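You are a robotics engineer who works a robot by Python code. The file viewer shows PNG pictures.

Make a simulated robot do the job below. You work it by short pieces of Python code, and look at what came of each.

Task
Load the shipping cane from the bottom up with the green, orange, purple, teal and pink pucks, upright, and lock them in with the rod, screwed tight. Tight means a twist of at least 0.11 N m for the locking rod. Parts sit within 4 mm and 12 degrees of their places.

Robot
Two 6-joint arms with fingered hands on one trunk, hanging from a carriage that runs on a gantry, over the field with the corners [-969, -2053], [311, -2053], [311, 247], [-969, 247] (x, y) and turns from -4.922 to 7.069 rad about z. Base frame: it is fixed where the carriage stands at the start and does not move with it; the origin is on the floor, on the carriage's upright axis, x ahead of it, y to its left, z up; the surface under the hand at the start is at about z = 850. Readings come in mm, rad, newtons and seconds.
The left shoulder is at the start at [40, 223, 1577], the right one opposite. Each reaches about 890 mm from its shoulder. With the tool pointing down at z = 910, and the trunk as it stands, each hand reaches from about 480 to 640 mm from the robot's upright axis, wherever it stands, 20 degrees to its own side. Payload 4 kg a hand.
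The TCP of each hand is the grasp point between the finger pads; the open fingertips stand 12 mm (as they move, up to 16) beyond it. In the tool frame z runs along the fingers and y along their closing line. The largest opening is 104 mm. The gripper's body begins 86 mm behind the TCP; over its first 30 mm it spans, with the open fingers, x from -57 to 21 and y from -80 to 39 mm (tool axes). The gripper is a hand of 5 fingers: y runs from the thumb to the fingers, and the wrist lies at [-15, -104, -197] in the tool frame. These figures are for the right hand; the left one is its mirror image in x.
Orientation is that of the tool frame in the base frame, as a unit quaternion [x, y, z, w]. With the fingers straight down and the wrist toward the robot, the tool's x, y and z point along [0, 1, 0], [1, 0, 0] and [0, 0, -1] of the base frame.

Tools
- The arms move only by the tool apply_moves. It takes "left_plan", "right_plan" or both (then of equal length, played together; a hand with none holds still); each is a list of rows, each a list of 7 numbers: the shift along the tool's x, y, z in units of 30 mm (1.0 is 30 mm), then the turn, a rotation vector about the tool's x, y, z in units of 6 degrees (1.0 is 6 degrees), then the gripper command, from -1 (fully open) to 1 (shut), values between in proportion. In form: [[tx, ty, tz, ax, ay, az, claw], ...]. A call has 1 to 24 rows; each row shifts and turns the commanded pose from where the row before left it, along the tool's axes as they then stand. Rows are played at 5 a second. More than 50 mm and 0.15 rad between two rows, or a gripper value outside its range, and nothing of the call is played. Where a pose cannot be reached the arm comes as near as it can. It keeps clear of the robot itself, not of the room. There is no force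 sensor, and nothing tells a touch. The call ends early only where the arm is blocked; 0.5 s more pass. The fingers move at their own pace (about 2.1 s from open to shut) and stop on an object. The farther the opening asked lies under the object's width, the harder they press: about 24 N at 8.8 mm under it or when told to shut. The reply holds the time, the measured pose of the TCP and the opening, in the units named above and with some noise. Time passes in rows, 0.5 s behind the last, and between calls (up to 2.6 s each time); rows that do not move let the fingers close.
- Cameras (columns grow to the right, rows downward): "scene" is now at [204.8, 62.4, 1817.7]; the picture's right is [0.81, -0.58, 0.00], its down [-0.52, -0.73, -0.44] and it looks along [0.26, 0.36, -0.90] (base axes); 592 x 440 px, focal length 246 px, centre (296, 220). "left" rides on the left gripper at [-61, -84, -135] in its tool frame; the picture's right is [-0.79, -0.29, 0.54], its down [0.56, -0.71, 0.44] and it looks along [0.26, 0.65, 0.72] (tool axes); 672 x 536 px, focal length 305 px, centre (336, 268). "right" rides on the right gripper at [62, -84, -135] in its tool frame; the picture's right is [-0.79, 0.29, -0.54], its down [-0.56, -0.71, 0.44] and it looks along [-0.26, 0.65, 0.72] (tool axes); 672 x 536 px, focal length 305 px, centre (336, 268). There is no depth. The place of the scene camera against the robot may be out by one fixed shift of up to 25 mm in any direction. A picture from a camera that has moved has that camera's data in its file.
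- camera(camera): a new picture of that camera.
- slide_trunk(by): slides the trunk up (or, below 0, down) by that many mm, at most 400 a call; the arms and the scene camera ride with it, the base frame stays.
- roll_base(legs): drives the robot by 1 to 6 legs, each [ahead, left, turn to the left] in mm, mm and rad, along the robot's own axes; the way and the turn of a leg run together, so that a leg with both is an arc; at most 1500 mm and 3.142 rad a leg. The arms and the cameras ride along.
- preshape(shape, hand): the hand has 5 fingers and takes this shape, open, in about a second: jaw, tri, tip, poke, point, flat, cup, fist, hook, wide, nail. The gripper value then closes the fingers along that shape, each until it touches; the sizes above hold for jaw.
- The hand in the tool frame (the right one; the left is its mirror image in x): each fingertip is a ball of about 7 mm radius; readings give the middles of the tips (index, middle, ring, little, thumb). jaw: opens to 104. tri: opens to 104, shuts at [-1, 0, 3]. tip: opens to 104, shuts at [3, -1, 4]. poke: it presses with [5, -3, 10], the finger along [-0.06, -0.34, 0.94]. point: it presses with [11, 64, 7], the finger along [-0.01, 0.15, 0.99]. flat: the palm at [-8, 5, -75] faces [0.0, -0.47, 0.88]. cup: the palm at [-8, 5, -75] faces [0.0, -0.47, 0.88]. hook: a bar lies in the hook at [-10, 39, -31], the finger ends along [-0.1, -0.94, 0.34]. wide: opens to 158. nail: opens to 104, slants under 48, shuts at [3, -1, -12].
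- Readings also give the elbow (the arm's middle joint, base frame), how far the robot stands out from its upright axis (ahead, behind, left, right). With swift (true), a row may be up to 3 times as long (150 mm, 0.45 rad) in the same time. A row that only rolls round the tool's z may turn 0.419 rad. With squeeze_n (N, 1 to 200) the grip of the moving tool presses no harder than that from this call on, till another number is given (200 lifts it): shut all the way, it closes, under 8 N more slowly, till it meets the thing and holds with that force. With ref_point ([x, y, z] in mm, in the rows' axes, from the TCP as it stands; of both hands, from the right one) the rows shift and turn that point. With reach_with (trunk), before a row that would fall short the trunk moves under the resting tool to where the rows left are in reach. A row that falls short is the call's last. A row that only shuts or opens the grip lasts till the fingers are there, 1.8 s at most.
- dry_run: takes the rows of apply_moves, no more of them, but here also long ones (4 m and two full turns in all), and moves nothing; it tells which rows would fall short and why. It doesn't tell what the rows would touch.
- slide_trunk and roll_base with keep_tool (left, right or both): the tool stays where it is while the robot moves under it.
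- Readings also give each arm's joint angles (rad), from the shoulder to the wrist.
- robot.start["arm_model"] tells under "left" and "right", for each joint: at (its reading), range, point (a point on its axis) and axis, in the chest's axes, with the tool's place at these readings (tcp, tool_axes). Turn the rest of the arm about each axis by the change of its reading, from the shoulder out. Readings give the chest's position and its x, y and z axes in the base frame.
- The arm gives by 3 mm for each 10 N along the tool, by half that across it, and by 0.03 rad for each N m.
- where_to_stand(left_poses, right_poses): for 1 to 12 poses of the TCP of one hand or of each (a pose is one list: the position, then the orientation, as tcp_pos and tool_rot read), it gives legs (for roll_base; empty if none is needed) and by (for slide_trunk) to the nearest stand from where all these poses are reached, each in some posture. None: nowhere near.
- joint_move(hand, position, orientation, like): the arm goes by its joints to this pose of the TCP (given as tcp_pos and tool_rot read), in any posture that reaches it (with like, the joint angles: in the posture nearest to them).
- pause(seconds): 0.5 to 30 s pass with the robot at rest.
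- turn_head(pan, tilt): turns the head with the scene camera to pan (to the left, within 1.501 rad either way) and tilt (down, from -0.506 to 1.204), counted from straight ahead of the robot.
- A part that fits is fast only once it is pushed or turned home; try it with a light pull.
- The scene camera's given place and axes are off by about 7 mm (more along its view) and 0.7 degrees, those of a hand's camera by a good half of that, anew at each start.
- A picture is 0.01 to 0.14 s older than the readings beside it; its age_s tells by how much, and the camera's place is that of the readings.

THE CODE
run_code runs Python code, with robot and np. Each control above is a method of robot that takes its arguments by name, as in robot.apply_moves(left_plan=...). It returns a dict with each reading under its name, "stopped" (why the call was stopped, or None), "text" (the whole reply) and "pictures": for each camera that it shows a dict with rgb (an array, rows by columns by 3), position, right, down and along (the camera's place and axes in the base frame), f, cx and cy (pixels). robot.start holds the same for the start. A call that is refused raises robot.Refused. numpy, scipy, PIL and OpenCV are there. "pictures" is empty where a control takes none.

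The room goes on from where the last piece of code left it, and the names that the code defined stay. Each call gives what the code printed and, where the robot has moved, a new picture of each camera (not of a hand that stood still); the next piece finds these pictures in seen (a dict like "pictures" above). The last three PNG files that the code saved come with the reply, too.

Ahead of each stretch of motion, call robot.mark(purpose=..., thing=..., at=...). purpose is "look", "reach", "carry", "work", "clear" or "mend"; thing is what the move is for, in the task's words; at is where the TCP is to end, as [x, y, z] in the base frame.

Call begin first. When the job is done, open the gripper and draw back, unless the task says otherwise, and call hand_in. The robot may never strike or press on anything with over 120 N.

Request:
begin()

```text
The code runs in /workdir/runs/start0.
time: 0.0
left_tcp_pos: [434.6, 480.3, 1217.7]
left_tool_rot: [0.708, 0.706, 0.0, 0.0]
left_finger_gap: 103.6
left_shape: jaw
left_fingertips: [[-11.1, 57.8, 3.2], [10.0, 58.9, 4.0], [30.7, 59.5, 0.4], [55.5, 55.8, -18.0], [-0.3, -58.8, 2.3]]
left_joint angles: [-0.482, 1.592, 0.0, 1.705, -1.822, 0.459, -2.84]
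left_elbow: [68.9, 566.2, 1570.3]
right_tcp_pos: [622.3, 6.6, 980.4]
right_tool_rot: [0.708, 0.707, 0.001, 0.001]
right_finger_gap: 103.6
right_shape: jaw
right_fingertips: [[11.6, 57.8, 2.8], [-10.8, 58.7, 4.3], [-30.4, 58.8, -0.1], [-55.1, 54.8, -18.1], [-0.6, -58.7, 2.2]]
right_joint angles: [0.679, -0.253, 0.0, 0.483, 2.662, 0.571, -2.719]
right_elbow: [273.0, -136.5, 1335.9]
trunk travel left (down, up): [-750.0, 50.0]
robot x, y, heading: [-0.1, 3.3, 0.0]
stands out: [699.0, 94.0, 633.0, 291.0]
chest position: [0.3, -0.9, 1577.1]
chest axes: [[1.0, 0.0, 0.0], [0.0, 1.0, 0.0], [0.0, 0.0, 1.0]]
head pan, tilt: [0.948, 1.114]
at 0 s; pictures: scene, right, left
```

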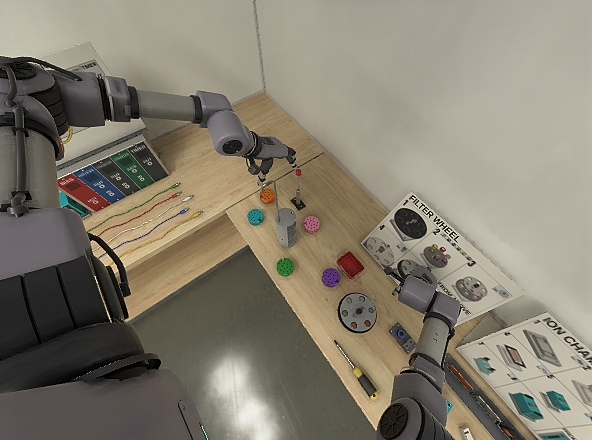

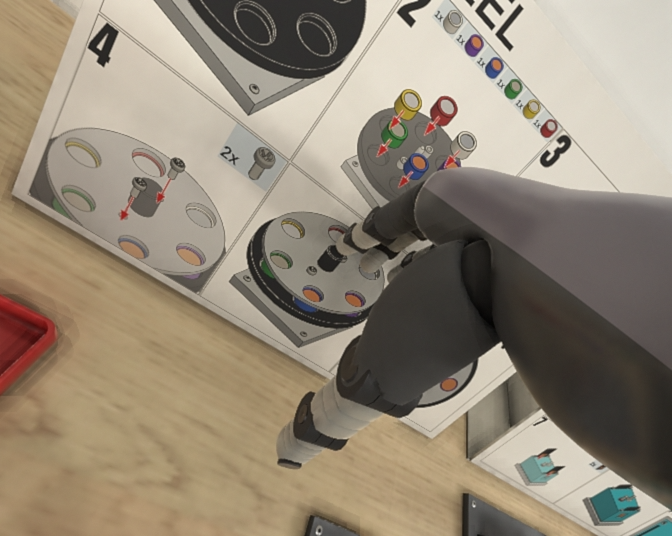

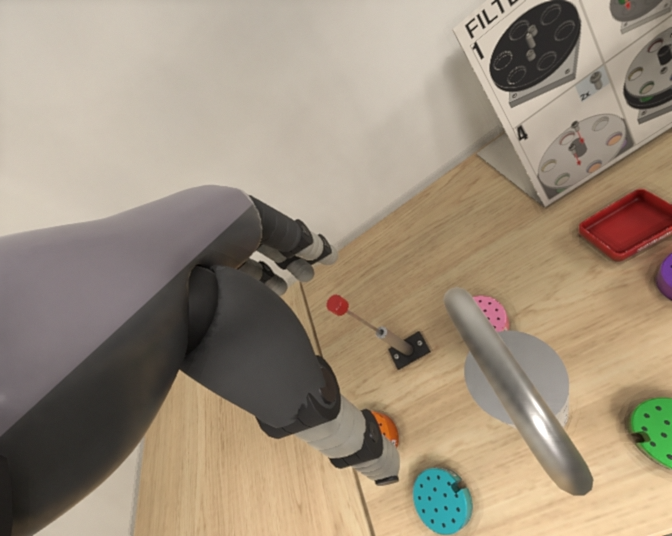

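```python
from PIL import Image
import json
print(robot.start.keys())
for k,v in robot.start['pictures'].items():
    print(k,{a:(np.round(b,4).tolist() if a!='rgb' else b.shape) for a,b in v.items()})
print(robot.start['arm_model'])
def crop(p,box,s,name):
    im=Image.fromarray(p['rgb']).crop(box)
    im=im.resize((int(im.width*s),int(im.height*s)),Image.BICUBIC)
    im.save(name)
P0=robot.start['pictures']
crop(P0['scene'],(220,140,380,300),6,'a.png')
crop(P0['left'],(300,240,672,536),3,'b.png')
```

```text
dict_keys(['stopped', 'text', 'time', 'left_tcp_pos', 'left_tool_rot', 'left_finger_gap', 'left_shape', 'left_fingertips', 'left_joint angles', 'left_elbow', 'right_tcp_pos', 'right_tool_rot', 'right_finger_gap', 'right_shape', 'right_fingertips', 'right_joint angles', 'right_elbow', 'trunk travel left (down, up)', 'robot x, y, heading', 'stands out', 'chest position', 'chest axes', 'head pan, tilt', 'pictures', 'arm_model'])
scene {'position': [204.8, 62.4, 1817.7], 'right': [0.8123, -0.5832, 0.0], 'down': [-0.5235, -0.7291, -0.4408], 'along': [0.2571, 0.3581, -0.8976], 'f': 245.9, 'cx': 296.0, 'cy': 220.0, 'age_s': 0.017, 'rgb': (440, 592, 3)}
right {'position': [538.6, 69.0, 1116.6], 'right': [0.2896, -0.7881, 0.5432], 'down': [-0.7062, -0.559, -0.4344], 'along': [0.646, -0.2579, -0.7185], 'f': 304.9, 'cx': 336.0, 'cy': 268.0, 'age_s': 0.044, 'rgb': (536, 672, 3)}
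left {'position': [350.2, 419.7, 1351.9], 'right': [-0.2898, -0.7893, -0.5412], 'down': [-0.7056, 0.5583, -0.4365], 'along': [0.6467, 0.2554, -0.7186], 'f': 304.9, 'cx': 336.0, 'cy': 268.0, 'age_s': 0.034, 'rgb': (536, 672, 3)}
{'left': {'at': [-0.48206, 1.59191, 0.0, 1.70554, -1.8216, 0.45885, -2.8393], 'range': [[-1.15192, 2.96706], [-0.40143, 2.56563], [0.0, 0.0], [0.03491, 2.51327], [-2.86234, 2.86234], [-2.00713, 2.00713], [-3.00197, 3.00197]], 'point': [[40.0, 152.3, 0.0], [40.0, 223.0, 0.0], [41.0, 326.2, 2.0], [70.2, 567.0, -7.6], [160.7, 583.8, -54.5], [329.9, 495.8, -162.7], [362.9, 495.7, -206.6]], 'axis': [[0.0, -1.0, 0.0], [0.886, 0.0, -0.4636], [0.0, 0.0, 0.0], [-0.4635, 0.0212, -0.8858], [-0.8767, 0.1343, 0.462], [0.2398, 0.9545, 0.1776], [-0.6013, 0.0024, 0.799]], 'slides': [False, False, False, False, False, False, False], 'tcp': [434.2, 480.3, -360.0], 'tool_axes': [[0.0019, 1.0, -0.0016], [1.0, -0.0019, -0.0007], [-0.0007, -0.0016, -1.0]]}, 'right': {'at': [0.67928, -0.25255, 0.0, 0.48328, 2.66145, 0.57125, -2.71992], 'range': [[-1.15192, 2.96706], [-0.40143, 2.56563], [0.0, 0.0], [0.03491, 2.51327], [-2.86234, 2.86234], [-2.00713, 2.00713], [-3.00197, 3.00197]], 'point': [[40.0, -152.4, 0.0], [40.0, -223.0, 0.0], [102.8, -197.2, -77.8], [272.9, -137.0, -240.2], [349.6, -111.6, -304.7], [518.2, -8.1, -398.9], [551.3, -8.1, -442.8]], 'axis': [[0.0, -1.0, 0.0], [-0.778, 0.0, -0.6283], [0.0, 0.0, 0.0], [0.157, -0.9683, -0.1944], [0.9002, 0.2212, -0.3751], [-0.3269, 0.9124, -0.2463], [0.6017, -0.0001, -0.7987]], 'slides': [False, False, False, False, False, False, False], 'tcp': [622.6, 6.9, -596.2], 'tool_axes': [[0.0001, 1.0, 0.0], [1.0, -0.0001, -0.0001], [-0.0001, 0.0, -1.0]]}}
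at 0 s; pictures: a.png, b.png
```

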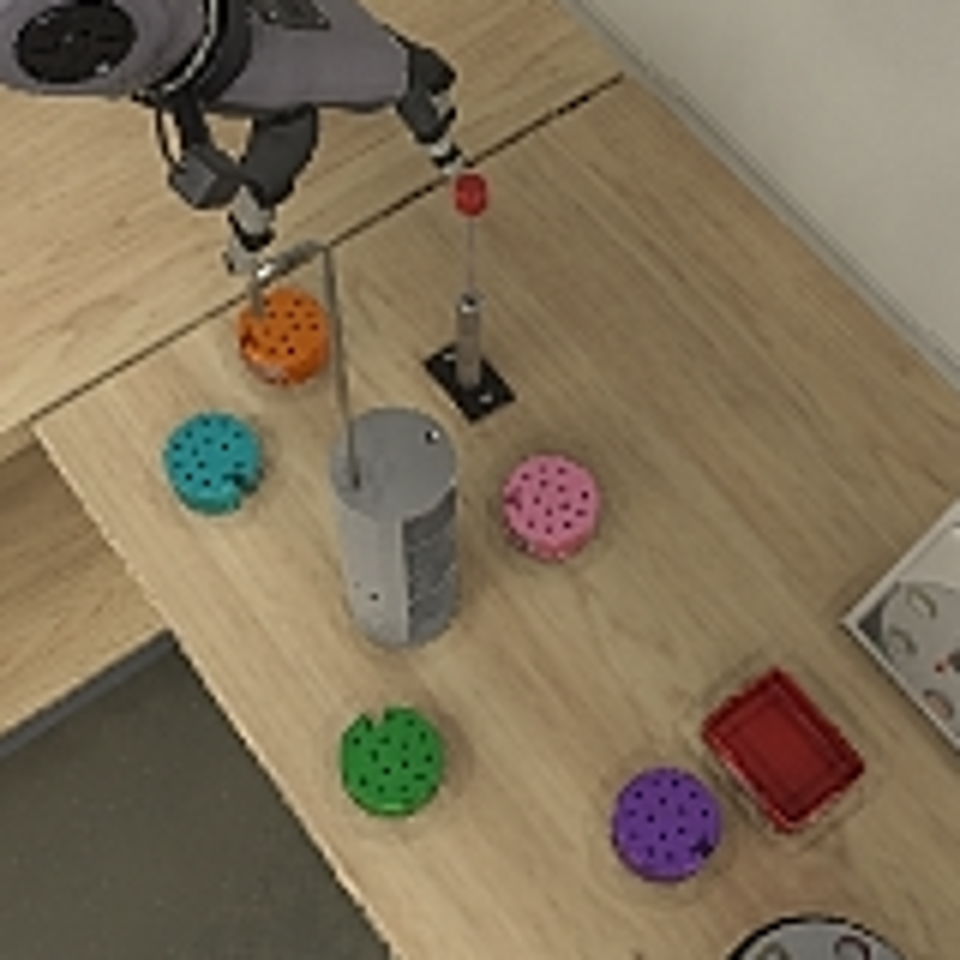

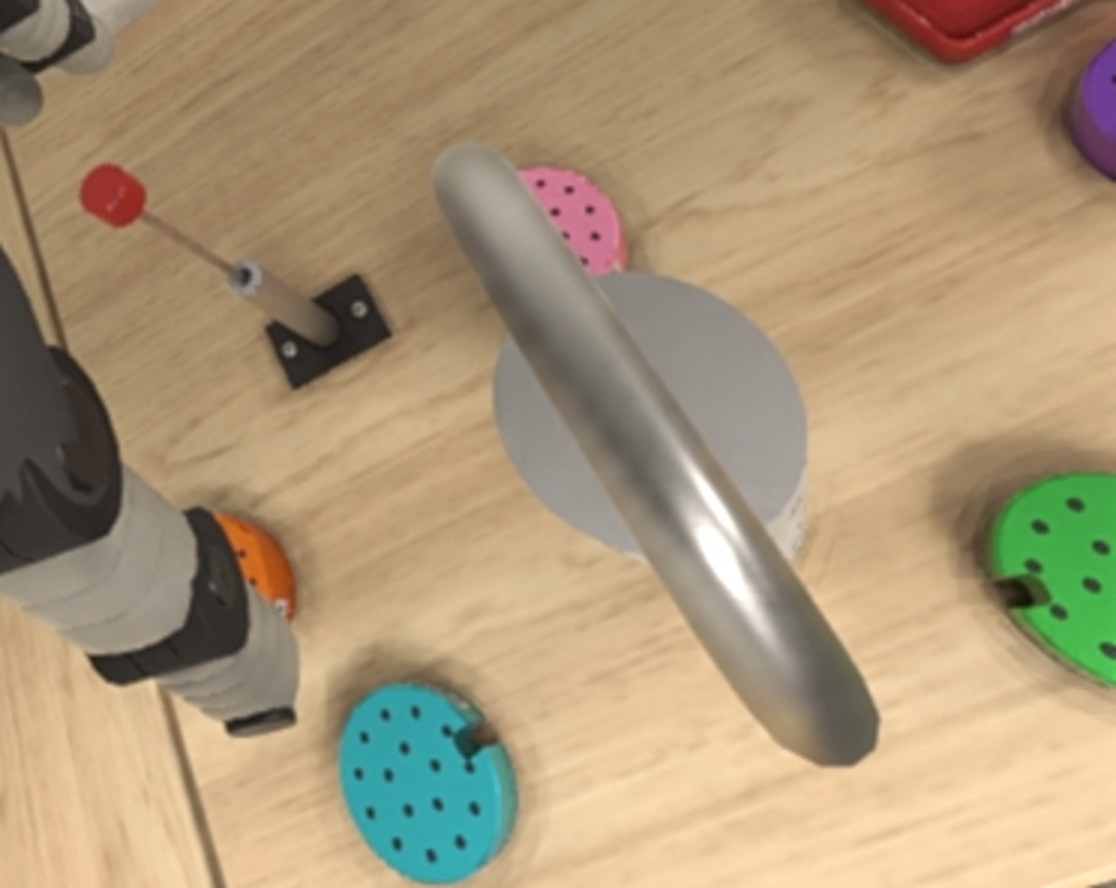

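```python
def ray(p,u,v):
    d=np.array(p['along'])+np.array(p['right'])*(u-p['cx'])/p['f']+np.array(p['down'])*(v-p['cy'])/p['f']
    return np.array(p['position'],float),d/np.linalg.norm(d)
def onz(p,u,v,z):
    o,d=ray(p,u,v); return o+d*(z-o[2])/d[2]
def proj(p,X):
    X=np.asarray(X,float)-np.array(p['position'])
    z=X@np.array(p['along'])
    return np.stack([p['cx']+p['f']*(X@np.array(p['right']))/z,p['cy']+p['f']*(X@np.array(p['down']))/z],-1)
def tri(obs):
    A=np.zeros((3,3));b=np.zeros(3)
    for p,u,v in obs:
        o,d=ray(p,u,v);M=np.eye(3)-np.outer(d,d);A+=M;b+=M@o
    X=np.linalg.solve(A,b)
    return X,[np.round(proj(p,X)-[u,v],1) for p,u,v in obs]
S=P0['scene'];L=P0['left']
s=lambda x,y:(S,220+x/6,140+y/6)
l=lambda x,y:(L,300+x/3,240+y/3)
np.set_printoptions(precision=1,suppress=True)
print('knob',tri([s(471,190),l(112,192)]))
print('holder top',tri([s(469,303),l(246,277)]))
print('screw1',tri([s(450,358),l(290,350)]))
print('screw2',tri([s(486,398),l(360,309)]))
print('teal',tri([s(212,458),l(421,785)]))
print('top',tri([s(394,464),l(650,412)]))
print('hook',tri([s(322,245),l(470,175)]),tri([s(255,275),l(835,730)]))
for n,(x,y) in dict(teal=(212,458),orange=(283,331),pink=(552,501),green=(391,756),purple=(667,820)).items():
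    print(n,onz(*s(x,y),875))
print('cane base',onz(*s(402,590),850))
print('edge',onz(*s(35,425),850),onz(*s(390,950),850),onz(*s(620,78),850))
ims=[robot.camera(camera='scene')['pictures']['scene'] for i in range(6)]
avg=dict(ims[0]);avg['rgb']=np.mean([i['rgb'] for i in ims],0).astype(np.uint8)
crop(avg,(255,160,325,260),12,'a.png')
```

```text
knob (array([ 553.5,  531.7, 1062.6]), [array([ 0. , -2.1]), array([6.3, 1.6])])
holder top (array([563.3, 539.3, 914.7]), [array([ 0.8, -2. ]), array([4.9, 3.4])])
screw1 (array([571.4, 573.1, 780.3]), [array([ 1. , -1.4]), array([3.2, 3.4])])
screw2 (array([566.6, 517.7, 796.1]), [array([ 1. , -1.2]), array([2.9, 3.1])])
teal (array([355.9, 611.7, 770.3]), [array([-0.7, -0.1]), array([ 0.3, -2.4])])
top (array([ 413. ,  416.4, 1008.3]), [array([ 0.2, -0.1]), array([0.5, 1. ])])
hook (array([ 388.3,  418.7, 1261.7]), [array([ 0.9, -1.2]), array([11.1, 10.4])]) (array([ 347.5,  419.9, 1264.7]), [array([-0.9,  0.1]), array([ -3.4, -15. ])])
teal [342.9 554.8 875. ]
orange [442.1 615.1 875. ]
pink [520.3 385.5 875. ]
green [323.5 300.4 875. ]
purple [443.1 163.  875. ]
cane base [400.7 400.5 850. ]
edge [254.  668.3 850. ] [255.1 204.  850. ] [814.7 674.7 850. ]
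at 0 s; pictures: a.png
```

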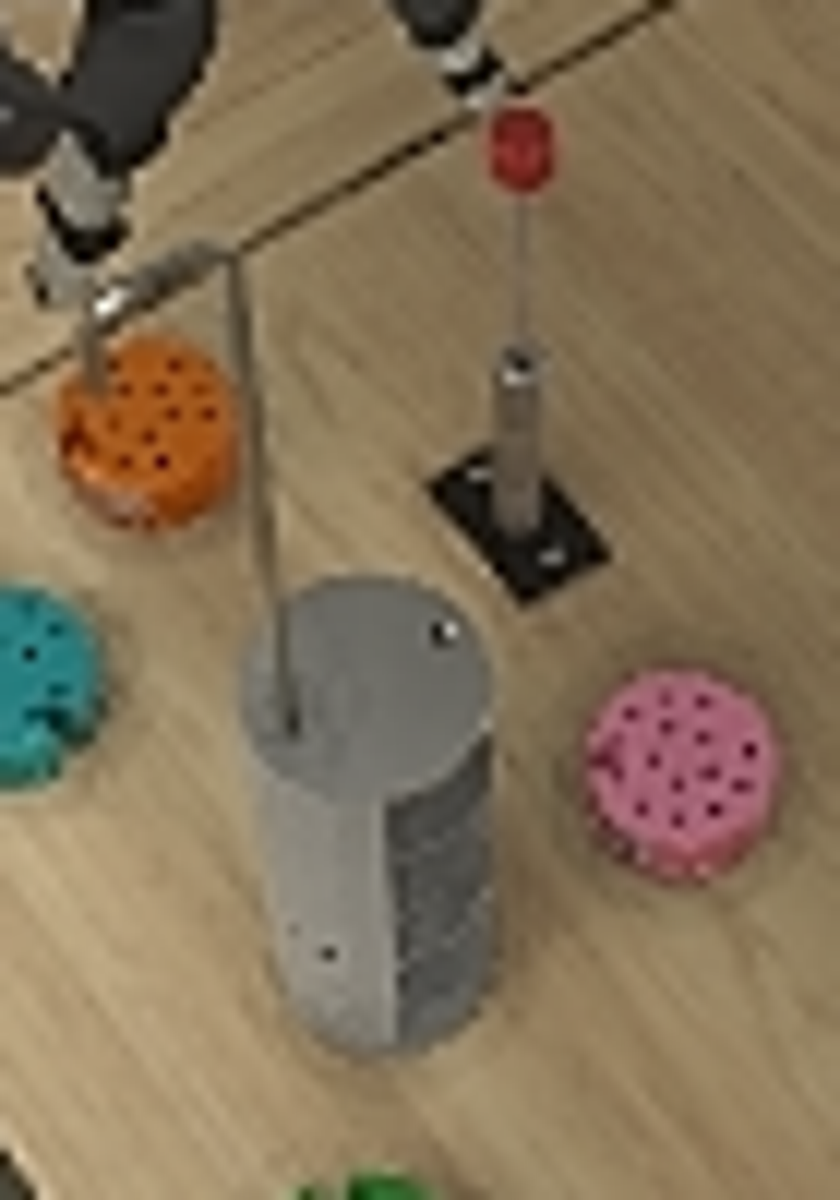

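```python
from scipy.spatial.transform import Rotation as Rot
from scipy.optimize import least_squares
AM=robot.start['arm_model']
def fk(hand,q,full=False):
    m=AM[hand];R=np.eye(3);t=np.zeros(3);pts=[]
    for i in range(7):
        a=np.array(m['axis'][i],float);p=np.array(m['point'][i],float)
        pts.append(R@p+t)
        if np.linalg.norm(a)<1e-6: continue
        Ri=Rot.from_rotvec(a/np.linalg.norm(a)*(q[i]-m['at'][i])).as_matrix()
        t=t+R@(p-Ri@p);R=R@Ri
    T=R@np.array(m['tcp'])+t;A=R@np.array(m['tool_axes']).T
    return (T,A,np.array(pts)) if full else (T,A)
np.set_printoptions(precision=2,suppress=True)
for h in ['left','right']:
    print(h,fk(h,np.zeros(7),True))
for n,c,no in [('teal',(212,458),(237,484)),('orange',(283,331),(247,340)),('pink',(552,501),(513,500)),('green',(391,756),(377,720)),('purple',(667,820),(703,848))]:
    a=onz(*s(*c),878);b=onz(*s(*no),878);print(n,a,np.degrees(np.arctan2(*(b-a)[1::-1])))
crop(avg,(200,0,592,440),2.5,'a.png')
crop(avg,(0,0,300,440),2.5,'b.png')
```

```text
left (array([   4.68,  270.66, -873.35]), array([[-0. ,  0.8, -0.6],
       [ 1. ,  0. , -0. ],
       [ 0. , -0.6, -0.8]]), array([[  40.  ,  152.3 ,    0.  ],
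       [  40.  ,  223.  ,    0.  ],
       [  39.96,  223.06, -103.22],
       [  70.28,  223.  , -344.08],
       [  39.93,  223.06, -442.83],
       [  39.93,  285.7 , -652.96],
       [  39.96,  285.68, -707.88]]))
right (array([   4.72, -270.51, -873.38]), array([[ 0. ,  0.8, -0.6],
       [ 1. , -0. , -0. ],
       [-0. , -0.6, -0.8]]), array([[  40.  , -152.4 ,    0.  ],
       [  40.  , -223.  ,    0.  ],
       [  39.98, -223.  , -103.26],
       [  70.3 , -222.99, -344.12],
       [  40.05, -222.97, -442.98],
       [  40.09, -285.52, -652.98],
       [  40.07, -285.52, -707.96]]))
teal [342.5  553.24 878.  ] -82.76555451979581
orange [441.32 613.29 878.  ] 160.8940787787264
pink [519.29 384.45 878.  ] 142.6968549535333
green [323.1  299.61 878.  ] 76.15056500215408
purple [442.39 162.73 878.  ] -74.98083676579267
at 0 s; pictures: a.png, b.png
```

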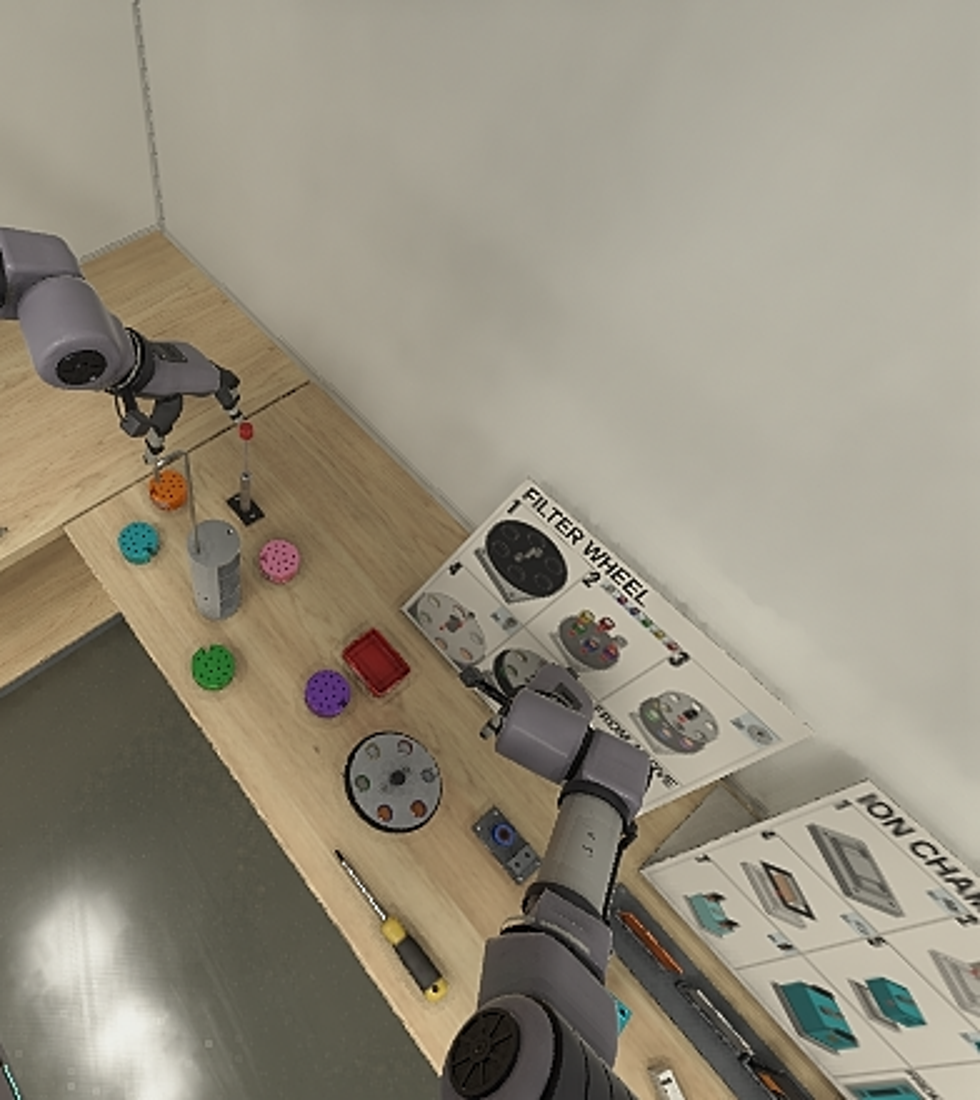

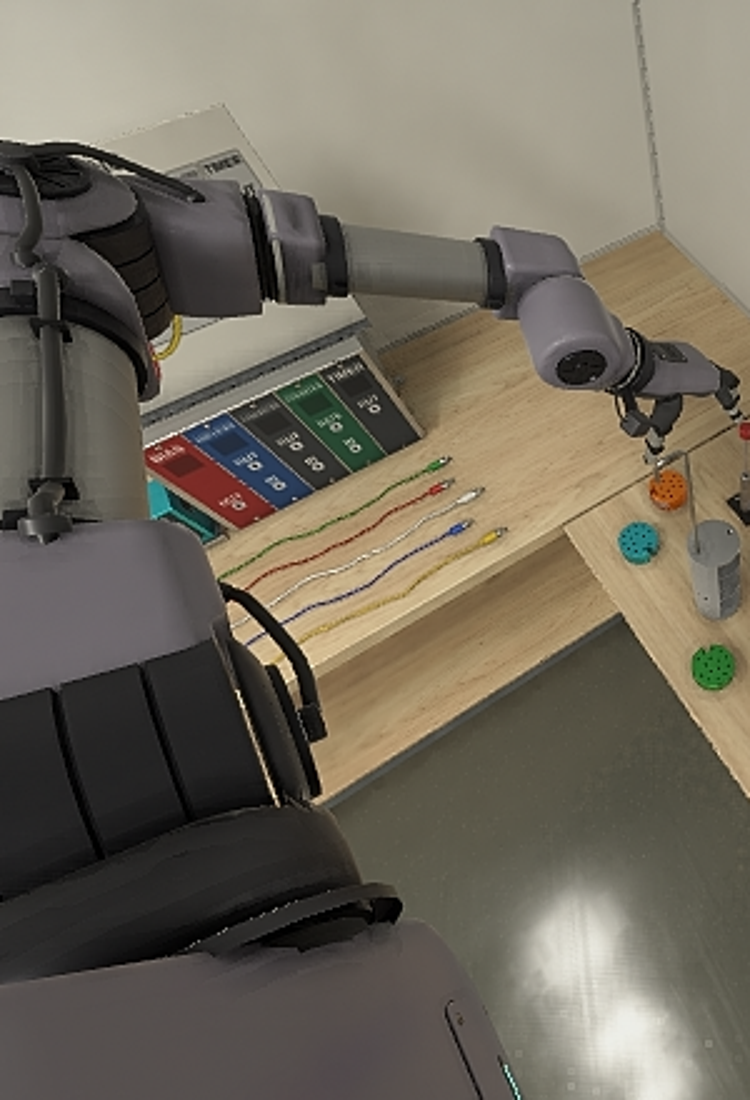

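```python
Rr=P0['right']
a_=lambda x,y:(S,200+x/2.5,y/2.5)
print('poster BL',onz(*a_(402,608),850),onz(L,546,206,850),onz(Rr,12,200,850))
print('poster TL',tri([a_(528,478),(L,454,29)]))
print('tray',[onz(*s(x,y),865) for x,y in [(777,668),(702,735),(785,832),(865,765)]], onz(L,580,226,865),onz(L,618,255,865),onz(L,638,188,865))
print('wheel',onz(*a_(394,780),880),onz(*a_(394,732),880))
print('wall',onz(*a_(160,230),850),onz(*a_(470,525),850))
print('holder',onz(*s(469,380),853),onz(*l(325,330),853))
print('teal',onz(*l(421,785),878),'cane top',onz(*l(650,412),1020))
def Rz(a): return Rot.from_euler('z',a,degrees=True).as_matrix()
def ori(hand,a,th):
    t=np.radians(th);c,s_=np.cos(t),np.sin(t)
    if hand=='right': M=np.array([[-c,0,s_],[0,1,0],[-s_,0,-c]]).T
    else: M=np.array([[c,0,-s_],[0,-1,0],[-s_,0,-c]]).T
    return Rz(a)@M
IDX=[0,1,3,4,5,6]
def ik(hand,T,A,stand,q0):
    x,y,psi,zc=stand;B=Rz(psi);c=np.array([x,y,zc])
    Tc=B.T@(np.array(T)-c);Ac=B.T@A
    rg=np.array(AM[hand]['range'])[IDX]
    def f(v):
        q=np.zeros(7);q[IDX]=v;t,a=fkf(hand,q)
        return np.r_[(t-Tc)/200,(a-Ac).ravel()*0.7]
    r=least_squares(f,np.clip(np.array(q0)[IDX],rg[:,0]+1e-3,rg[:,1]-1e-3),bounds=(rg[:,0],rg[:,1]),max_nfev=40)
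    q=np.zeros(7);q[IDX]=r.x
    return q,np.linalg.norm(r.fun)
_K={}
for h in AM:
    _K[h]=[]
    for i in range(7):
        a=np.array(AM[h]['axis'][i],float);n=np.linalg.norm(a);a=a/n if n>0 else a
        K=np.array([[0,-a[2],a[1]],[a[2],0,-a[0]],[-a[1],a[0],0]]);_K[h].append((K,K@K,np.array(AM[h]['point'][i],float),AM[h]['at'][i]))
def fkf(hand,q,full=False):
    R=np.eye(3);t=np.zeros(3);pts=[]
    for i in range(7):
        K,K2,p,at=_K[hand][i]
        if full: pts.append(R@p+t)
        if i==2: continue
        d=q[i]-at;Ri=np.eye(3)+np.sin(d)*K+(1-np.cos(d))*K2
        t=t+R@(p-Ri@p);R=R@Ri
    T=R@np.array(AM[hand]['tcp'])+t;A=R@np.array(AM[hand]['tool_axes']).T
    return (T,A,np.array(pts)) if full else (T,A)
def armpts(hand,q,stand):
    x,y,psi,zc=stand;return fkf(hand,q,True)[2]@Rz(psi).T+[x,y,zc]
def allik(hand,T,A,stand,n=14):
    rg=np.array(AM[hand]['range']);rs=np.random.RandomState(0);out=[]
    for k in range(n):
        q0=rs.uniform(rg[:,0],rg[:,1]);q0[0]=rs.uniform(-.5,1);q0[1]=rs.uniform(0,1);q0[3]=1.2
        q,e=ik(hand,T,A,stand,q0)
        if e<2e-3 and not any(np.abs(q-o).max()<.05 for o in out): out.append(q)
    return out
poses=dict(insLo=((410,400,868),0,45),insHi=((410,400,1000),0,45),purple=((442,163,868),-75,45),teal=((342,553,868),-95,45),pinkTop=((519,384,868),-90,0),pinkTop2=((519,384,868),0,0),rod=((545,520,1060),-30,0),rodUp=((430,400,1230),0,0),screw=((430,400,1040),0,0),green=((323,300,868),-60,45))
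for stand in [(250,50,60,1450),(300,50,90,1450),(150,100,40,1450)]:
    print(stand)
    for n,(T,a,th) in poses.items():
        print(' ',n,[q[IDX] for q in allik('right',T,ori('right',a,th),stand)])
```

```text
poster BL [639.37 202.14 850.  ] [645.85 218.58 850.  ] [648.85 225.61 850.  ]
poster TL (array([ 803.25,  211.05, 1101.89]), [array([ 0.4, -1.9]), array([4.7, 1.2])])
tray [array([571.51, 200.56, 865.  ]), array([500.32, 194.33, 865.  ]), array([502.49, 113.8 , 865.  ]), array([574.3 , 116.29, 865.  ])] [578.57 217.57 865.  ] [515.98 217.56 865.  ] [582.86 132.34 865.  ]
wheel [438.43   8.76 880.  ] [483.53  58.89 880.  ]
wall [ 818.74 1240.64  850.  ] [845.37 248.92 850.  ]
holder [538.04 509.75 853.  ] [551.02 532.63 853.  ]
teal [352.8  577.82 878.  ] cane top [ 411.81  416.34 1020.  ]
(250, 50, 60, 1450)
  insLo [array([ 0.03, -0.09,  1.09, -2.14,  1.05,  2.38]), array([ 0.  , -0.27,  1.43,  0.71, -1.22, -0.47])]
  insHi [array([-0.03, -0.11,  1.61, -2.3 ,  1.33,  2.77])]
  purple [array([-0.91, -0.08,  1.88,  2.68,  0.  , -1.71]), array([-0.93, -0.39,  1.96,  0.92, -0.12, -0.25])]
  teal []
  pinkTop []
  pinkTop2 [array([-0.1 , -0.09,  1.56, -2.84,  0.92,  2.47])]
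  rod []
  rodUp []
  screw []
  green []
(300, 50, 90, 1450)
  insLo [array([-0.33,  0.14,  1.4 , -1.79,  0.67,  2.54]), array([-0.35, -0.01,  1.78,  0.86, -0.83, -0.13])]
  insHi [array([-0.41, -0.06,  2.23,  0.65, -1.13,  0.16])]
  purple [array([-1.04, -0.28,  1.55, -2.5 , -0.58, -2.61])]
  teal []
  pinkTop [array([-0.2 , -0.2 ,  1.83,  2.3 ,  1.59, -1.65]), array([-0.17, -0.4 ,  1.48, -1.07, -1.39,  1.75])]
  pinkTop2 [array([-0.42, -0.19,  1.9 , -0.12, -0.83, -0.08])]
  rod [array([ 0.1 , -0.31,  1.98, -0.58, -1.45,  0.34])]
  rodUp []
  screw []
  green []
(150, 100, 40, 1450)
  insLo [array([ 0.29, -0.13,  0.75, -2.23,  1.24,  2.18]), array([ 0.26, -0.29,  1.1 ,  0.71, -1.4 , -0.67])]
  insHi [array([ 0.18, -0.17,  1.33, -2.33,  1.56,  2.55])]
  purple [array([-0.69, -0.01,  1.59, -1.4 ,  0.26,  2.23]), array([-0.7 , -0.13,  1.94,  0.71, -0.42,  0.04])]
  teal []
  pinkTop []
  pinkTop2 [array([ 0.11, -0.13,  1.29, -2.72,  1.01,  2.1 ])]
  rod []
  rodUp []
  screw []
  green [array([-0.63, -0.35,  1.49, -1.88,  0.44,  2.2 ])]
at 0 s; pictures: none, as the robot has not moved
```

```python
def bfk(hand,Q):
    n=len(Q);R=np.tile(np.eye(3),(n,1,1));t=np.zeros((n,3));P=[];Ax=[]
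    for i in range(7):
        K,K2,p,at=_K[hand][i]
        P.append(R@p+t);Ax.append(R@np.array([K[2,1],K[0,2],K[1,0]]))
        if i==2: continue
        d=(Q[:,i]-at)[:,None,None];Ri=np.eye(3)+np.sin(d)*K+(1-np.cos(d))*K2
        t=t+np.einsum('nij,nj->ni',R,p-Ri@p);R=R@Ri
    return R@np.array(AM[hand]['tcp'])+t,R@np.array(AM[hand]['tool_axes']).T,np.stack(P,1),np.stack(Ax,1)
def bik(hand,T,A,Q,it=50):
    rg=np.array(AM[hand]['range']);Q=Q.copy()
    for k in range(it):
        t,a,P,Ax=bfk(hand,Q)
        e=np.c_[(T-t)/250,Rot.from_matrix(A@a.transpose(0,2,1)).as_rotvec()]
        J=np.concatenate([np.cross(Ax,t[:,None]-P)/250,Ax],2).transpose(0,2,1)
        dq=np.einsum('nij,ni->nj',J,np.linalg.solve(J@J.transpose(0,2,1)+np.eye(6)*(1e-2 if k<it//2 else 1e-4),e[...,None])[...,0])
        dq*=np.minimum(1,0.4/(np.abs(dq).max(1)+1e-9))[:,None]
        Q=np.clip(Q+dq,rg[:,0],rg[:,1])
    return Q,np.linalg.norm(e,axis=1)
def tochest(T,A,st):
    st=np.atleast_2d(np.array(st,float));B=Rot.from_euler('z',st[:,2:3],degrees=True).as_matrix()
    return np.einsum('nji,nj->ni',B,np.array(T,float)-st[:,[0,1,3]]),B.transpose(0,2,1)@A
def margins(hand,T,a,th,ST,br):
    Tc,Ac=tochest(T,ori(hand,a,th),ST);best=np.full(len(ST),-1.);bq=np.zeros((len(ST),7));rg=np.array(AM[hand]['range'])
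    seeds={'-':[(0,-.8,0),(.9,-1,-.5),(-.9,-1,.8)],'+':[(2.2,.9,-2.2),(-2.2,.9,2.2)]}[br]
    for sd in seeds:
        Q0=np.tile([0,0.1,0,1.4,*sd],(len(ST),1)).astype(float)
        Q,e=bik(hand,Tc,Ac,Q0,30)
        m=np.minimum(Q-rg[:,0],rg[:,1]-Q);m[:,3]=np.minimum(m[:,3],Q[:,3]-.4);m=m[:,IDX].min(1)
        m[(e>3e-3)|((Q[:,5]<0)!=(br=='-'))]=-1
        k=m>best;best[k]=m[k];bq[k]=Q[k]
    return best,bq
ST=np.array([(x,y,p,z) for x in range(-50,260,50) for y in (50,100,150,200,245) for p in range(20,101,10) for z in (1400,1470,1540)],float)
RP=dict(insLo=((420,417,868),0,45),insLoOut=((490,417,868),0,45),insHi=((420,417,1000),0,45),purple=((450,183,868),-75,45),pinkTop=((527,405,868),-70,0),pinkTop2=((527,405,868),30,0),rod=((551,532,1060),0,0),rodUp=((440,417,1230),0,0),screw1=((440,417,1040),30,0),screw2=((440,417,1040),-50,0),green=((331,320,868),-30,45),teal=((352,577,868),-90,45),orangeTop=((450,635,868),0,0))
LP=dict(hold=((405,417,950),165,55),green=((331,320,868),140,30),green2=((331,320,868),60,30),orange=((450,635,868),110,20),teal=((352,577,868),110,20))
import time;t0=time.time()
MR={(n,b):margins('right',*v,ST,b)[0] for n,v in RP.items() for b in '-+'}
ML={(n,b):margins('left',*v,ST,b)[0] for n,v in LP.items() for b in '-+'}
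print(time.time()-t0)
sc=sum((MR[n,'-']>0.03)*1.0 for n in RP)+sum((np.maximum(ML[n,'-'],ML[n,'+'])>0.03)*1.0 for n in LP)
print(list(RP),list(LP))
for i in np.argsort(-sc)[:25]:
    print(ST[i],sc[i],' '.join(''.join(b if MR[n,b][i]>.03 else '.' for b in '-+') for n in RP),'|',' '.join(''.join(b if ML[n,b][i]>.03 else '.' for b in '-+') for n in LP))
```

```text
34.532705783843994
['insLo', 'insLoOut', 'insHi', 'purple', 'pinkTop', 'pinkTop2', 'rod', 'rodUp', 'screw1', 'screw2', 'green', 'teal', 'orangeTop'] ['hold', 'green', 'green2', 'orange', 'teal']
[ -50.  200.   60. 1400.] 13.0 -+ -. -+ .+ -. -+ -+ -. -+ -. -+ -+ -+ | .. .. .. .. .+
[ 200.  150.   70. 1540.] 13.0 -+ -+ -+ .+ -+ -+ -+ .. -+ .. -+ .. -+ | .+ .+ .+ .. -.
[ 250.  200.   70. 1540.] 12.0 -+ -+ -+ .+ -+ -+ -+ .. .+ .. -+ .. -. | .+ .+ .+ .. -+
[ 250.  200.   80. 1540.] 12.0 -+ -+ -+ .+ -+ -+ -. .. -+ .. -+ .. -. | .+ .+ .. .. -+
[ 200.  100.   70. 1470.] 12.0 -+ -+ -+ .+ -+ -+ -+ .. .+ .. -+ .. -. | .+ .+ .+ .. -+
[   0.  200.   60. 1470.] 12.0 -+ -. -+ .+ -. -+ -+ .. -+ -. -+ -+ -+ | .. .. .. .. .+
[ -50.  100.   70. 1400.] 12.0 -+ -. -+ .+ -. -+ -+ -. -+ -. -+ -+ -. | .. .. .. .. ..
[   0.  245.   40. 1470.] 12.0 -. .. -+ -+ -. -+ -+ .+ -+ .. -+ -+ .. | .. .. .+ -. -+
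[ 100.  150.   50. 1470.] 12.0 -+ -. -+ -+ -+ -+ -+ .. -+ .. -+ .. .. | .. .. .+ -. -+
[ -50.  245.   50. 1470.] 12.0 -. .. -+ .+ -. -+ -+ -+ -+ -. -+ -+ -. | .. .. .. .. .+
[ 100.   50.   60. 1400.] 12.0 -+ -+ -+ -. -+ -+ -+ .. -+ .. -+ .. .. | .. .+ .+ .. -+
[  50.  245.   60. 1470.] 12.0 -+ -+ -+ .+ -. -+ -+ .. -+ -. -+ -+ -+ | .. .. .. .. .+
[   0.  245.   60. 1470.] 12.0 -+ -. -+ .+ -. -+ -+ .. -+ -. -+ -+ -+ | .. .. .. .. .+
[  50.  245.   50. 1470.] 12.0 -+ -. -+ .+ -. -+ -+ .. -+ .. -+ -+ -+ | .. .. .. -. .+
[   0.  245.   50. 1400.] 12.0 -+ -+ -+ .+ -. -+ -+ .. -+ -. -+ .+ -+ | .. .. .. .+ .+
[ 150.  150.   60. 1470.] 12.0 -+ -+ -+ .+ -+ -+ -+ .. -+ .. -+ .. -. | .. .+ .+ .. -+
[ 250.  150.   70. 1540.] 12.0 -+ -+ -+ .+ -+ -+ -+ .. .+ .. -+ .. -. | .+ .+ .+ .. -+
[ 250.  150.   80. 1540.] 12.0 -+ -+ -+ .+ -+ -+ -. .. -+ .. -+ .. -. | .+ .+ .. .. -.
[  50.  245.   40. 1470.] 12.0 -+ -. -+ -+ -. -+ -+ .. -+ .. -+ .. .+ | .. .. .+ -+ -+
[ 100.  200.   50. 1470.] 12.0 -+ -+ -+ -+ -+ -+ -+ .. -+ .. -+ .. .+ | .. .. .+ -+ -+
[  50.  200.   50. 1470.] 12.0 -+ -. -+ -+ -. -+ -+ .+ -+ .. -+ .. -+ | .. .. .+ .. -+
[  50.  200.   70. 1470.] 12.0 -+ -+ -+ .+ -. -+ -+ .. -+ -. -+ -+ -+ | .. .. .. .. .+
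[  50.   50.   80. 1470.] 12.0 -+ -. -+ .+ -. -+ -+ -. -+ -. -+ -+ -. | .. .. .. .. ..
[  50.  150.   50. 1400.] 12.0 -+ -+ -+ -+ -+ -+ -+ .. .+ .. -+ .. -+ | .. .. .+ -. -+
[ 150.   50.   70. 1400.] 12.0 -+ -+ -. .+ -+ -+ -+ .. -+ .+ -+ .. -. | .. .+ .+ .. -+
at 0 s; pictures: none, as the robot has not moved
```

```python
def arange_(hand,T,th,st,seed,a0):
    As=np.arange(-170,121,10)
    out={}
    for sg in (1,-1):
        q=np.array([[0,0.1,0,1.4,*seed]],float)
        for a in np.arange(a0,a0+sg*200,sg*10):
            Tc,Ac=tochest(T,ori(hand,a,th),st)
            q,e=bik(hand,Tc,Ac,q,30 if a==a0 else 10)
            if e[0]>4e-3: break
            out[a]=q[0]
    return (int(min(out)),int(max(out))) if out else None
for st in [(50,230,55,1470),(100,200,55,1470),(50,200,60,1420),(150,200,65,1470),(200,150,70,1520)]:
    print(st)
    for n,T,a0 in [('pink',(527,405,868),-20),('green',(331,320,868),0),('purple',(450,183,868),-75),('orange',(450,635,868),0),('teal',(352,577,868),-60),('rod',(551,532,1060),0),('screw',(440,417,1040),0),('rodUp',(440,417,1230),0)]:
        print('  ',n,[(th,arange_('right',T,th,st,(0.3,-.9,0),a0),arange_('right',T,th,st,(-2.2,.9,2.2),a0)) for th in (0,25,45)])
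print('crate',onz(S,168,176,850),onz(S,100,211,850))
```

```text
(50, 230, 55, 1470)
   pink [(0, (-200, 130), (-30, 120)), (25, (-180, 50), (-40, 40)), (45, (-150, 0), (-150, 0))]
   green [(0, (-40, 100), (-20, 120)), (25, (-100, 60), (-40, 80)), (45, (-80, 50), (-80, 70))]
   purple [(0, (-185, 115), None), (25, (-195, 95), (-195, 95)), (45, None, (-205, 65))]
   orange [(0, (-100, 40), (-10, 40)), (25, (-120, 0), (-40, 0)), (45, None, None)]
   teal [(0, None, None), (25, None, None), (45, (-100, 10), (-60, 10))]
   rod [(0, (-150, 60), (-20, 80)), (25, (-180, 40), (-20, 60)), (45, (-130, 20), (-30, 20))]
   screw [(0, (-40, 60), (-10, 80)), (25, (-70, 40), (-10, 50)), (45, (-90, 30), (-30, 30))]
   rodUp [(0, None, None), (25, (0, 30), None), (45, (-20, 30), None)]
(100, 200, 55, 1470)
   pink [(0, (-200, 140), (-20, 120)), (25, (-170, 70), (-40, 60)), (45, (-140, 10), (-70, 10))]
   green [(0, (0, 100), (-10, 110)), (25, (-50, 70), (-40, 90)), (45, (-80, 50), (-80, 70))]
   purple [(0, (-195, 105), None), (25, (-185, -75), (-185, -75)), (45, (-205, -75), (-205, 65))]
   orange [(0, (-20, 40), (0, 40)), (25, (-70, 0), (-30, 0)), (45, None, None)]
   teal [(0, None, None), (25, None, None), (45, None, (-80, 10))]
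   rod [(0, (-50, 60), (-20, 80)), (25, (-80, 40), (-20, 70)), (45, (-90, 30), (-20, 20))]
   screw [(0, (0, 50), (-10, 70)), (25, (-50, 30), (-10, 50)), (45, (-70, 30), (-20, 30))]
   rodUp [(0, None, None), (25, (0, 10), None), (45, (-10, 20), None)]
(50, 200, 60, 1420)
   pink [(0, (-170, 90), (-20, 120)), (25, (-180, 100), (-30, 100)), (45, (-160, 20), (-60, 20))]
   green [(0, (-20, 80), (-10, 110)), (25, (-60, 60), (-20, 70)), (45, (-70, 40), (-70, 60))]
   purple [(0, (-165, 115), None), (25, (-195, 85), (-195, 85)), (45, (-195, -65), None)]
   orange [(0, (-110, 60), (-10, 60)), (25, (-120, 20), (-30, 10)), (45, None, None)]
   teal [(0, None, None), (25, None, None), (45, (-60, 20), None)]
   rod [(0, (-130, 60), (-10, 70)), (25, (-160, 30), (-10, 70)), (45, (-180, 30), (-20, 30))]
   screw [(0, (-40, 60), (0, 70)), (25, (-70, 40), (0, 50)), (45, (-80, 30), (-10, 30))]
   rodUp [(0, None, None), (25, (0, 40), None), (45, (-10, 30), None)]
(150, 200, 65, 1470)
   pink [(0, (-180, 110), None), (25, (-170, 90), (-30, 110)), (45, (-130, 50), (-130, 40))]
   green [(0, None, (-10, 120)), (25, (-40, 80), (-40, 100)), (45, (-70, 60), (-70, 80))]
   purple [(0, (-195, 115), None), (25, (-175, -75), (-175, -75)), (45, (-205, 75), (-205, 75))]
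   orange [(0, (-40, 80), (0, 70)), (25, (-80, 30), (-20, 20)), (45, (-100, 0), (-50, 0))]
   teal [(0, None, None), (25, None, None), (45, None, (-80, 30))]
   rod [(0, (-60, 60), (0, 80)), (25, (-80, 40), (0, 60)), (45, (-90, 30), (-10, 50))]
   screw [(0, (0, 60), (0, 80)), (25, (-40, 40), (0, 60)), (45, (-60, 40), (-10, 40))]
   rodUp [(0, None, None), (25, None, None), (45, None, None)]
(200, 150, 70, 1520)
   pink [(0, (-180, 150), None), (25, (-150, 110), (-30, 100)), (45, (-60, 30), (-60, 20))]
   green [(0, None, (0, 120)), (25, (-30, 100), (-40, 90)), (45, (-50, 110), (-50, 90))]
   purple [(0, (-115, -35), None), (25, (-135, -75), (-135, -75)), (45, (-145, 95), (-145, 95))]
   orange [(0, (-60, 50), None), (25, (-90, 10), (-30, 0)), (45, None, None)]
   teal [(0, None, None), (25, None, None), (45, None, None)]
   rod [(0, (-50, 80), (0, 100)), (25, (-70, 60), (0, 90)), (45, (-90, 50), (-20, 50))]
   screw [(0, None, (0, 100)), (25, (-30, 50), (0, 70)), (45, (-50, 40), (-20, 60))]
   rodUp [(0, None, None), (25, None, None), (45, None, None)]
crate [119.63 998.67 850.  ] [-202.72  995.16  850.  ]
at 0 s; pictures: none, as the robot has not moved
```

```python
from scipy.interpolate import CubicSpline, PchipInterpolator
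st8=dict(r=robot.start)
CMD={'left':[np.array([434.6,480.3,1217.7]),ori('left',90,0),-1.],'right':[np.array([622.3,6.6,980.4]),ori('right',-90,0),-1.]}
def upd(r):
    if 'left_tcp_pos' in r: st8['r']=r
    return r
def meas(hand,r=None):
    r=r or st8['r'];return np.array(r[hand+'_tcp_pos']),Rot.from_quat(r[hand+'_tool_rot']).as_matrix()
def a_th(hand,R):
    y=R[:,1]*(1 if hand=='right' else -1);a=np.degrees(np.arctan2(-y[0],y[1]))
    z=Rz(-a)@R[:,2];return a,np.degrees(np.arctan2(-z[0],-z[2])),np.degrees(np.arcsin(y[2]))
def stand(r=None):
    r=r or st8['r'];c=r['chest position'];ax=r['chest axes'][0]
    return (c[0],c[1],np.degrees(np.arctan2(ax[1],ax[0])),c[2])
def show(r=None,hands=('right',)):
    r=r or st8['r']
    for h in hands:
        p,R=meas(h,r);print(h,p,'a,th,roll',np.array(a_th(h,R)),'gap',r[h+'_finger_gap'],'err',p-CMD[h][0],'q',np.array(r[h+'_joint angles'])[IDX])
    print('stopped',r['stopped'],'t',r['time'],'stand',np.array(stand(r)))
def path(hand,wps,vmax=38,wmax=7.5,start=None,nmin=2):
    # wps: [x,y,z,a,th,grip]; smooth path from the commanded pose
    if start is None:
        p,R,g=CMD[hand];a,th,_=a_th(hand,R);start=[*p,a,th,g]
    W=np.array([start]+[list(w) for w in wps],float)
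    d=np.diff(W,axis=0);seg=np.maximum(np.maximum(np.linalg.norm(d[:,:3],axis=1)/vmax,np.hypot(d[:,3],d[:,4])/wmax),0.3)
    u=np.r_[0,np.cumsum(seg)];f=PchipInterpolator(u,W) if len(W)>2 else (lambda x:W[0]+np.outer(x/u[-1],d[0]))
    uu=np.linspace(0,u[-1],400);X=f(uu);dd=np.diff(X,axis=0)
    c=np.r_[0,np.cumsum(np.maximum(np.linalg.norm(dd[:,:3],axis=1)/vmax,np.hypot(dd[:,3],dd[:,4])/wmax)+1e-6)]
    n=max(nmin,int(np.ceil(c[-1]+1.6)));v=np.minimum(1,np.minimum((np.arange(n)+.8)/2.,(n-np.arange(n)-.3)/2.3))
    sfr=np.cumsum(v)/v.sum()
    return f(np.interp(sfr*c[-1],c,uu))
def torows(hand,X):
    p,R,g=CMD[hand];rows=[]
    for x in X:
        R2=ori(hand,x[3],x[4]);rows.append([*(R.T@(x[:3]-p)/30),*(np.degrees(Rot.from_matrix(R.T@R2).as_rotvec())/6),float(np.clip(x[5],-1,1))]);p,R=np.array(x[:3]),R2
    return [[float(v) for v in r] for r in rows]
def sim(hand,X,st=None,q=None):
    st=st or stand();q=np.array([q if q is not None else st8['r'][hand+'_joint angles']],float);out=[];es=[]
    for x in X:
        Tc,Ac=tochest(x[:3],ori(hand,x[3],x[4]),st);q,e=bik(hand,Tc,Ac,q,16);out.append(q[0]);es.append(e[0])
    return np.array(out),np.array(es)
def play(XR=None,XL=None,**kw):
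    Xs={h:np.array(X,float) for h,X in (('right',XR),('left',XL)) if X is not None}
    n=max(len(X) for X in Xs.values())
    for h in Xs: Xs[h]=np.r_[Xs[h],np.tile(Xs[h][-1],(n-len(Xs[h]),1))]
    for i in range(0,n,24):
        r=upd(robot.apply_moves(**{h+'_plan':torows(h,X[i:i+24]) for h,X in Xs.items()},**kw))
        for h,X in Xs.items():
            x=X[i:i+24][-1];CMD[h]=[x[:3].copy(),ori(h,x[3],x[4]),x[5]]
        if r['stopped']: print('STOPPED',r['text']);break
    return r
STAND=(40,220,58,1440)
def rel(T,a):
    t=Rz(-STAND[2])@(np.array(T,float)-[STAND[0],STAND[1],0]);t[2]+=1577-STAND[3];return [*t,a-STAND[2]]
print(rel((20,560,1130),85),rel((560,385,965),25))
XL=path('left',[[410,500,1240,85,0,-1],[*rel((20,560,1130),85),0,-1]])
Q,e=sim('left',XL);print(XL);print(Q[:,IDX],e)
Tr=rel((560,385,965),25);print(Tr)
qs=allik('right',Tr[:3],ori('right',Tr[3],25),(0,0,0,1577));print(qs)
q0=np.array(robot.start['right_joint angles'])
qt=[q for q in qs if q[5]<0 and abs(q[4])<1.6][0]
for k in np.linspace(0,1,9):
    t,A,P=fkf('right',q0+(qt-q0)*k,True);print(t+[0,0,1577],P[5]+[0,0,1577])
print(robot.where_to_stand(right_poses=[[420,417,868,*Rot.from_matrix(ori('right',0,45)).as_quat()],[352,577,868,*Rot.from_matrix(ori('right',-95,45)).as_quat()]])['text'])
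```

```text
[np.float64(277.7379674085207), np.float64(197.13351176241812), np.float64(1266.9999999999998), 27] [np.float64(415.48595326707675), np.float64(-353.5483314028627), np.float64(1102.0), -33]
[[ 426.16  488.94 1226.32   88.44    0.     -1.  ]
 [ 403.81  499.76 1242.07   83.29    0.     -1.  ]
 [ 378.62  493.02 1249.66   75.97    0.     -1.  ]
 [ 355.84  476.49 1255.46   68.64    0.     -1.  ]
 [ 335.71  449.84 1259.78   61.32    0.     -1.  ]
 [ 319.69  416.56 1262.66   54.61    0.     -1.  ]
 [ 307.81  381.48 1264.44   48.85    0.     -1.  ]
 [ 298.72  345.54 1265.57   43.76    0.     -1.  ]
 [ 291.59  309.14 1266.29   39.14    0.     -1.  ]
 [ 285.94  272.49 1266.71   34.88    0.     -1.  ]
 [ 281.44  235.66 1266.93   30.91    0.     -1.  ]
 [ 278.73  208.38 1266.99   28.12    0.     -1.  ]
 [ 277.74  197.13 1267.     27.      0.     -1.  ]]
[[-0.54  1.64  1.71 -1.77  0.39 -2.85]
 [-0.5   1.66  1.73 -1.57  0.42 -3.  ]
 [-0.51  1.66  1.78 -1.52  0.42 -3.  ]
 [-0.52  1.67  1.84 -1.5   0.42 -3.  ]
 [-0.53  1.68  1.92 -1.5   0.42 -3.  ]
 [-0.54  1.69  2.   -1.5   0.42 -3.  ]
 [-0.56  1.7   2.09 -1.51  0.41 -3.  ]
 [-0.57  1.72  2.16 -1.52  0.41 -3.  ]
 [-0.58  1.75  2.22 -1.53  0.39 -3.  ]
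 [-0.53  1.7   2.28 -1.57  0.48 -3.  ]
 [-0.64  2.19  2.39 -2.31  0.1  -2.52]
 [-0.74  2.16  2.35 -1.6   0.06 -3.  ]
 [-0.77  2.38  2.35 -1.68 -0.09 -3.  ]] [0.22 0.37 0.49 0.58 0.63 0.65 0.65 0.63 0.61 0.59 0.   0.11 0.32]
[np.float64(415.48595326707675), np.float64(-353.5483314028627), np.float64(1102.0), -33]
[array([ 0.26,  0.63,  0.  ,  1.03, -1.79,  1.6 ,  1.92]), array([ 0.21,  0.59,  0.  ,  1.47,  1.35, -1.66, -0.82])]
[622.31   7.42 980.68] [ 517.99   -7.81 1178.  ]
[ 689.62  -69.87 1007.81] [ 524.27  -79.97 1158.18]
[ 725.03 -129.88 1051.51] [ 523.7  -153.61 1146.14]
[ 727.33 -167.38 1094.42] [ 517.17 -226.48 1143.36]
[ 699.51 -187.92 1121.58] [ 505.88 -296.15 1150.72]
[ 647.11 -205.13 1126.75] [ 491.19 -360.05 1168.46]
[ 577.08 -234.08 1115.12] [ 474.49 -415.71 1196.  ]
[ 497.16 -283.96 1101.11] [ 457.08 -460.91 1232.02]
[ 415.49 -353.55 1102.  ] [ 439.98 -493.93 1274.47]
legs: [[0.0, 0.0, 1.571]]
by: -300.0
at 0 s; pictures: scene
```

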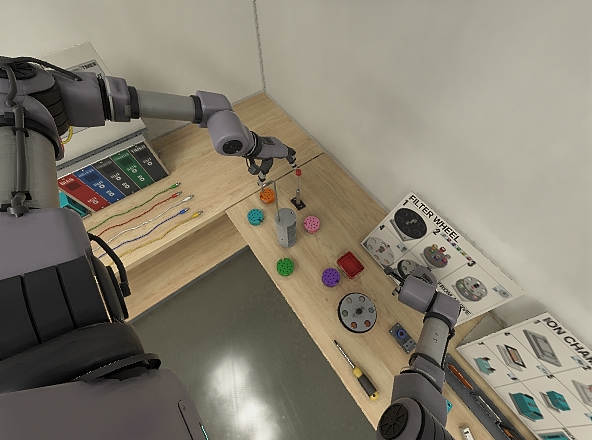

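```python
XR=path('right',[[500,-170,1070,-90,0,-1]])
Q,e=sim('right',XR);print(Q[:,IDX],e)
q0=Q[-1]
for k in np.linspace(0,1,9):
    t,A,P=fkf('right',q0+(qt-q0)*k,True);print(t+[0,0,1577],t+A@[0,70,5]+[0,0,1577],P[5]+[0,0,1577])
ql=np.array(robot.start['left_joint angles'])
for T,a,th in [((20,560,1130),85,0),((0,560,1080),100,20),((-40,560,1050),110,20),((-80,560,1050),120,20)]:
    qs=allik('left',T,ori('left',a,th),STAND);print(T,a,[q[IDX] for q in qs])
```

```text
[[ 0.56 -0.24  0.7   2.74  0.65 -2.83]
 [ 0.42 -0.22  0.97  2.83  0.77 -2.96]
 [ 0.31 -0.18  1.19  2.86  0.86 -3.  ]
 [ 0.23 -0.14  1.36  2.86  0.94 -3.  ]
 [ 0.15 -0.08  1.51  2.86  1.   -3.  ]
 [ 0.09 -0.01  1.64  2.86  1.07 -3.  ]
 [ 0.05  0.05  1.74  2.86  1.12 -3.  ]
 [ 0.03  0.08  1.77  2.86  1.14 -3.  ]] [0.   0.   0.05 0.14 0.23 0.33 0.41 0.45]
[ 503.36 -246.36 1069.75] [ 572.34 -259.25 1069.65] [ 393.82 -190.35 1256.6 ]
[ 573.47 -293.94 1115.71] [ 636.24 -308.99 1143.23] [ 404.17 -219.1  1241.37]
[ 622.44 -309.5  1173.37] [ 673.26 -316.46 1221.26] [ 413.67 -252.39 1229.99]
[ 645.71 -293.38 1218.41] [ 684.19 -287.65 1276.82] [ 422.07 -289.45 1223.33]
[ 641.91 -260.97 1232.08] [ 671.9  -241.87 1292.59] [ 429.11 -329.3  1222.05]
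[ 612.43 -236.12 1210.11] [ 639.78 -203.83 1266.1 ] [ 434.57 -370.84 1226.53]
[ 560.82 -240.06 1165.04] [ 590.71 -194.75 1209.53] [ 438.27 -412.89 1236.9 ]
[ 492.63 -281.65 1120.77] [ 527.11 -225.53 1145.  ] [ 440.09 -454.28 1253.02]
[ 415.49 -353.55 1102.  ] [ 451.84 -293.69 1097.47] [ 439.98 -493.93 1274.47]
(20, 560, 1130) 85 [array([-0.2 ,  0.99,  2.38, -1.86,  1.23,  2.71])]
(0, 560, 1080) 100 [array([-0.4 ,  1.03,  2.15, -1.66,  1.02,  2.73]), array([-0.99,  1.8 ,  2.47,  0.51, -0.19,  0.82]), array([-0.99,  2.32,  2.17, -1.95, -0.28, -2.6 ]), array([-1.03,  1.87,  2.26, -0.56,  0.05,  1.91])]
(-40, 560, 1050) 110 [array([-0.94,  2.05,  2.44,  2.71,  0.23, -1.04]), array([-0.96,  1.96,  2.19, -2.23, -0.07, -2.45])]
(-80, 560, 1050) 120 []
at 0 s; pictures: none, as the robot has not moved
```

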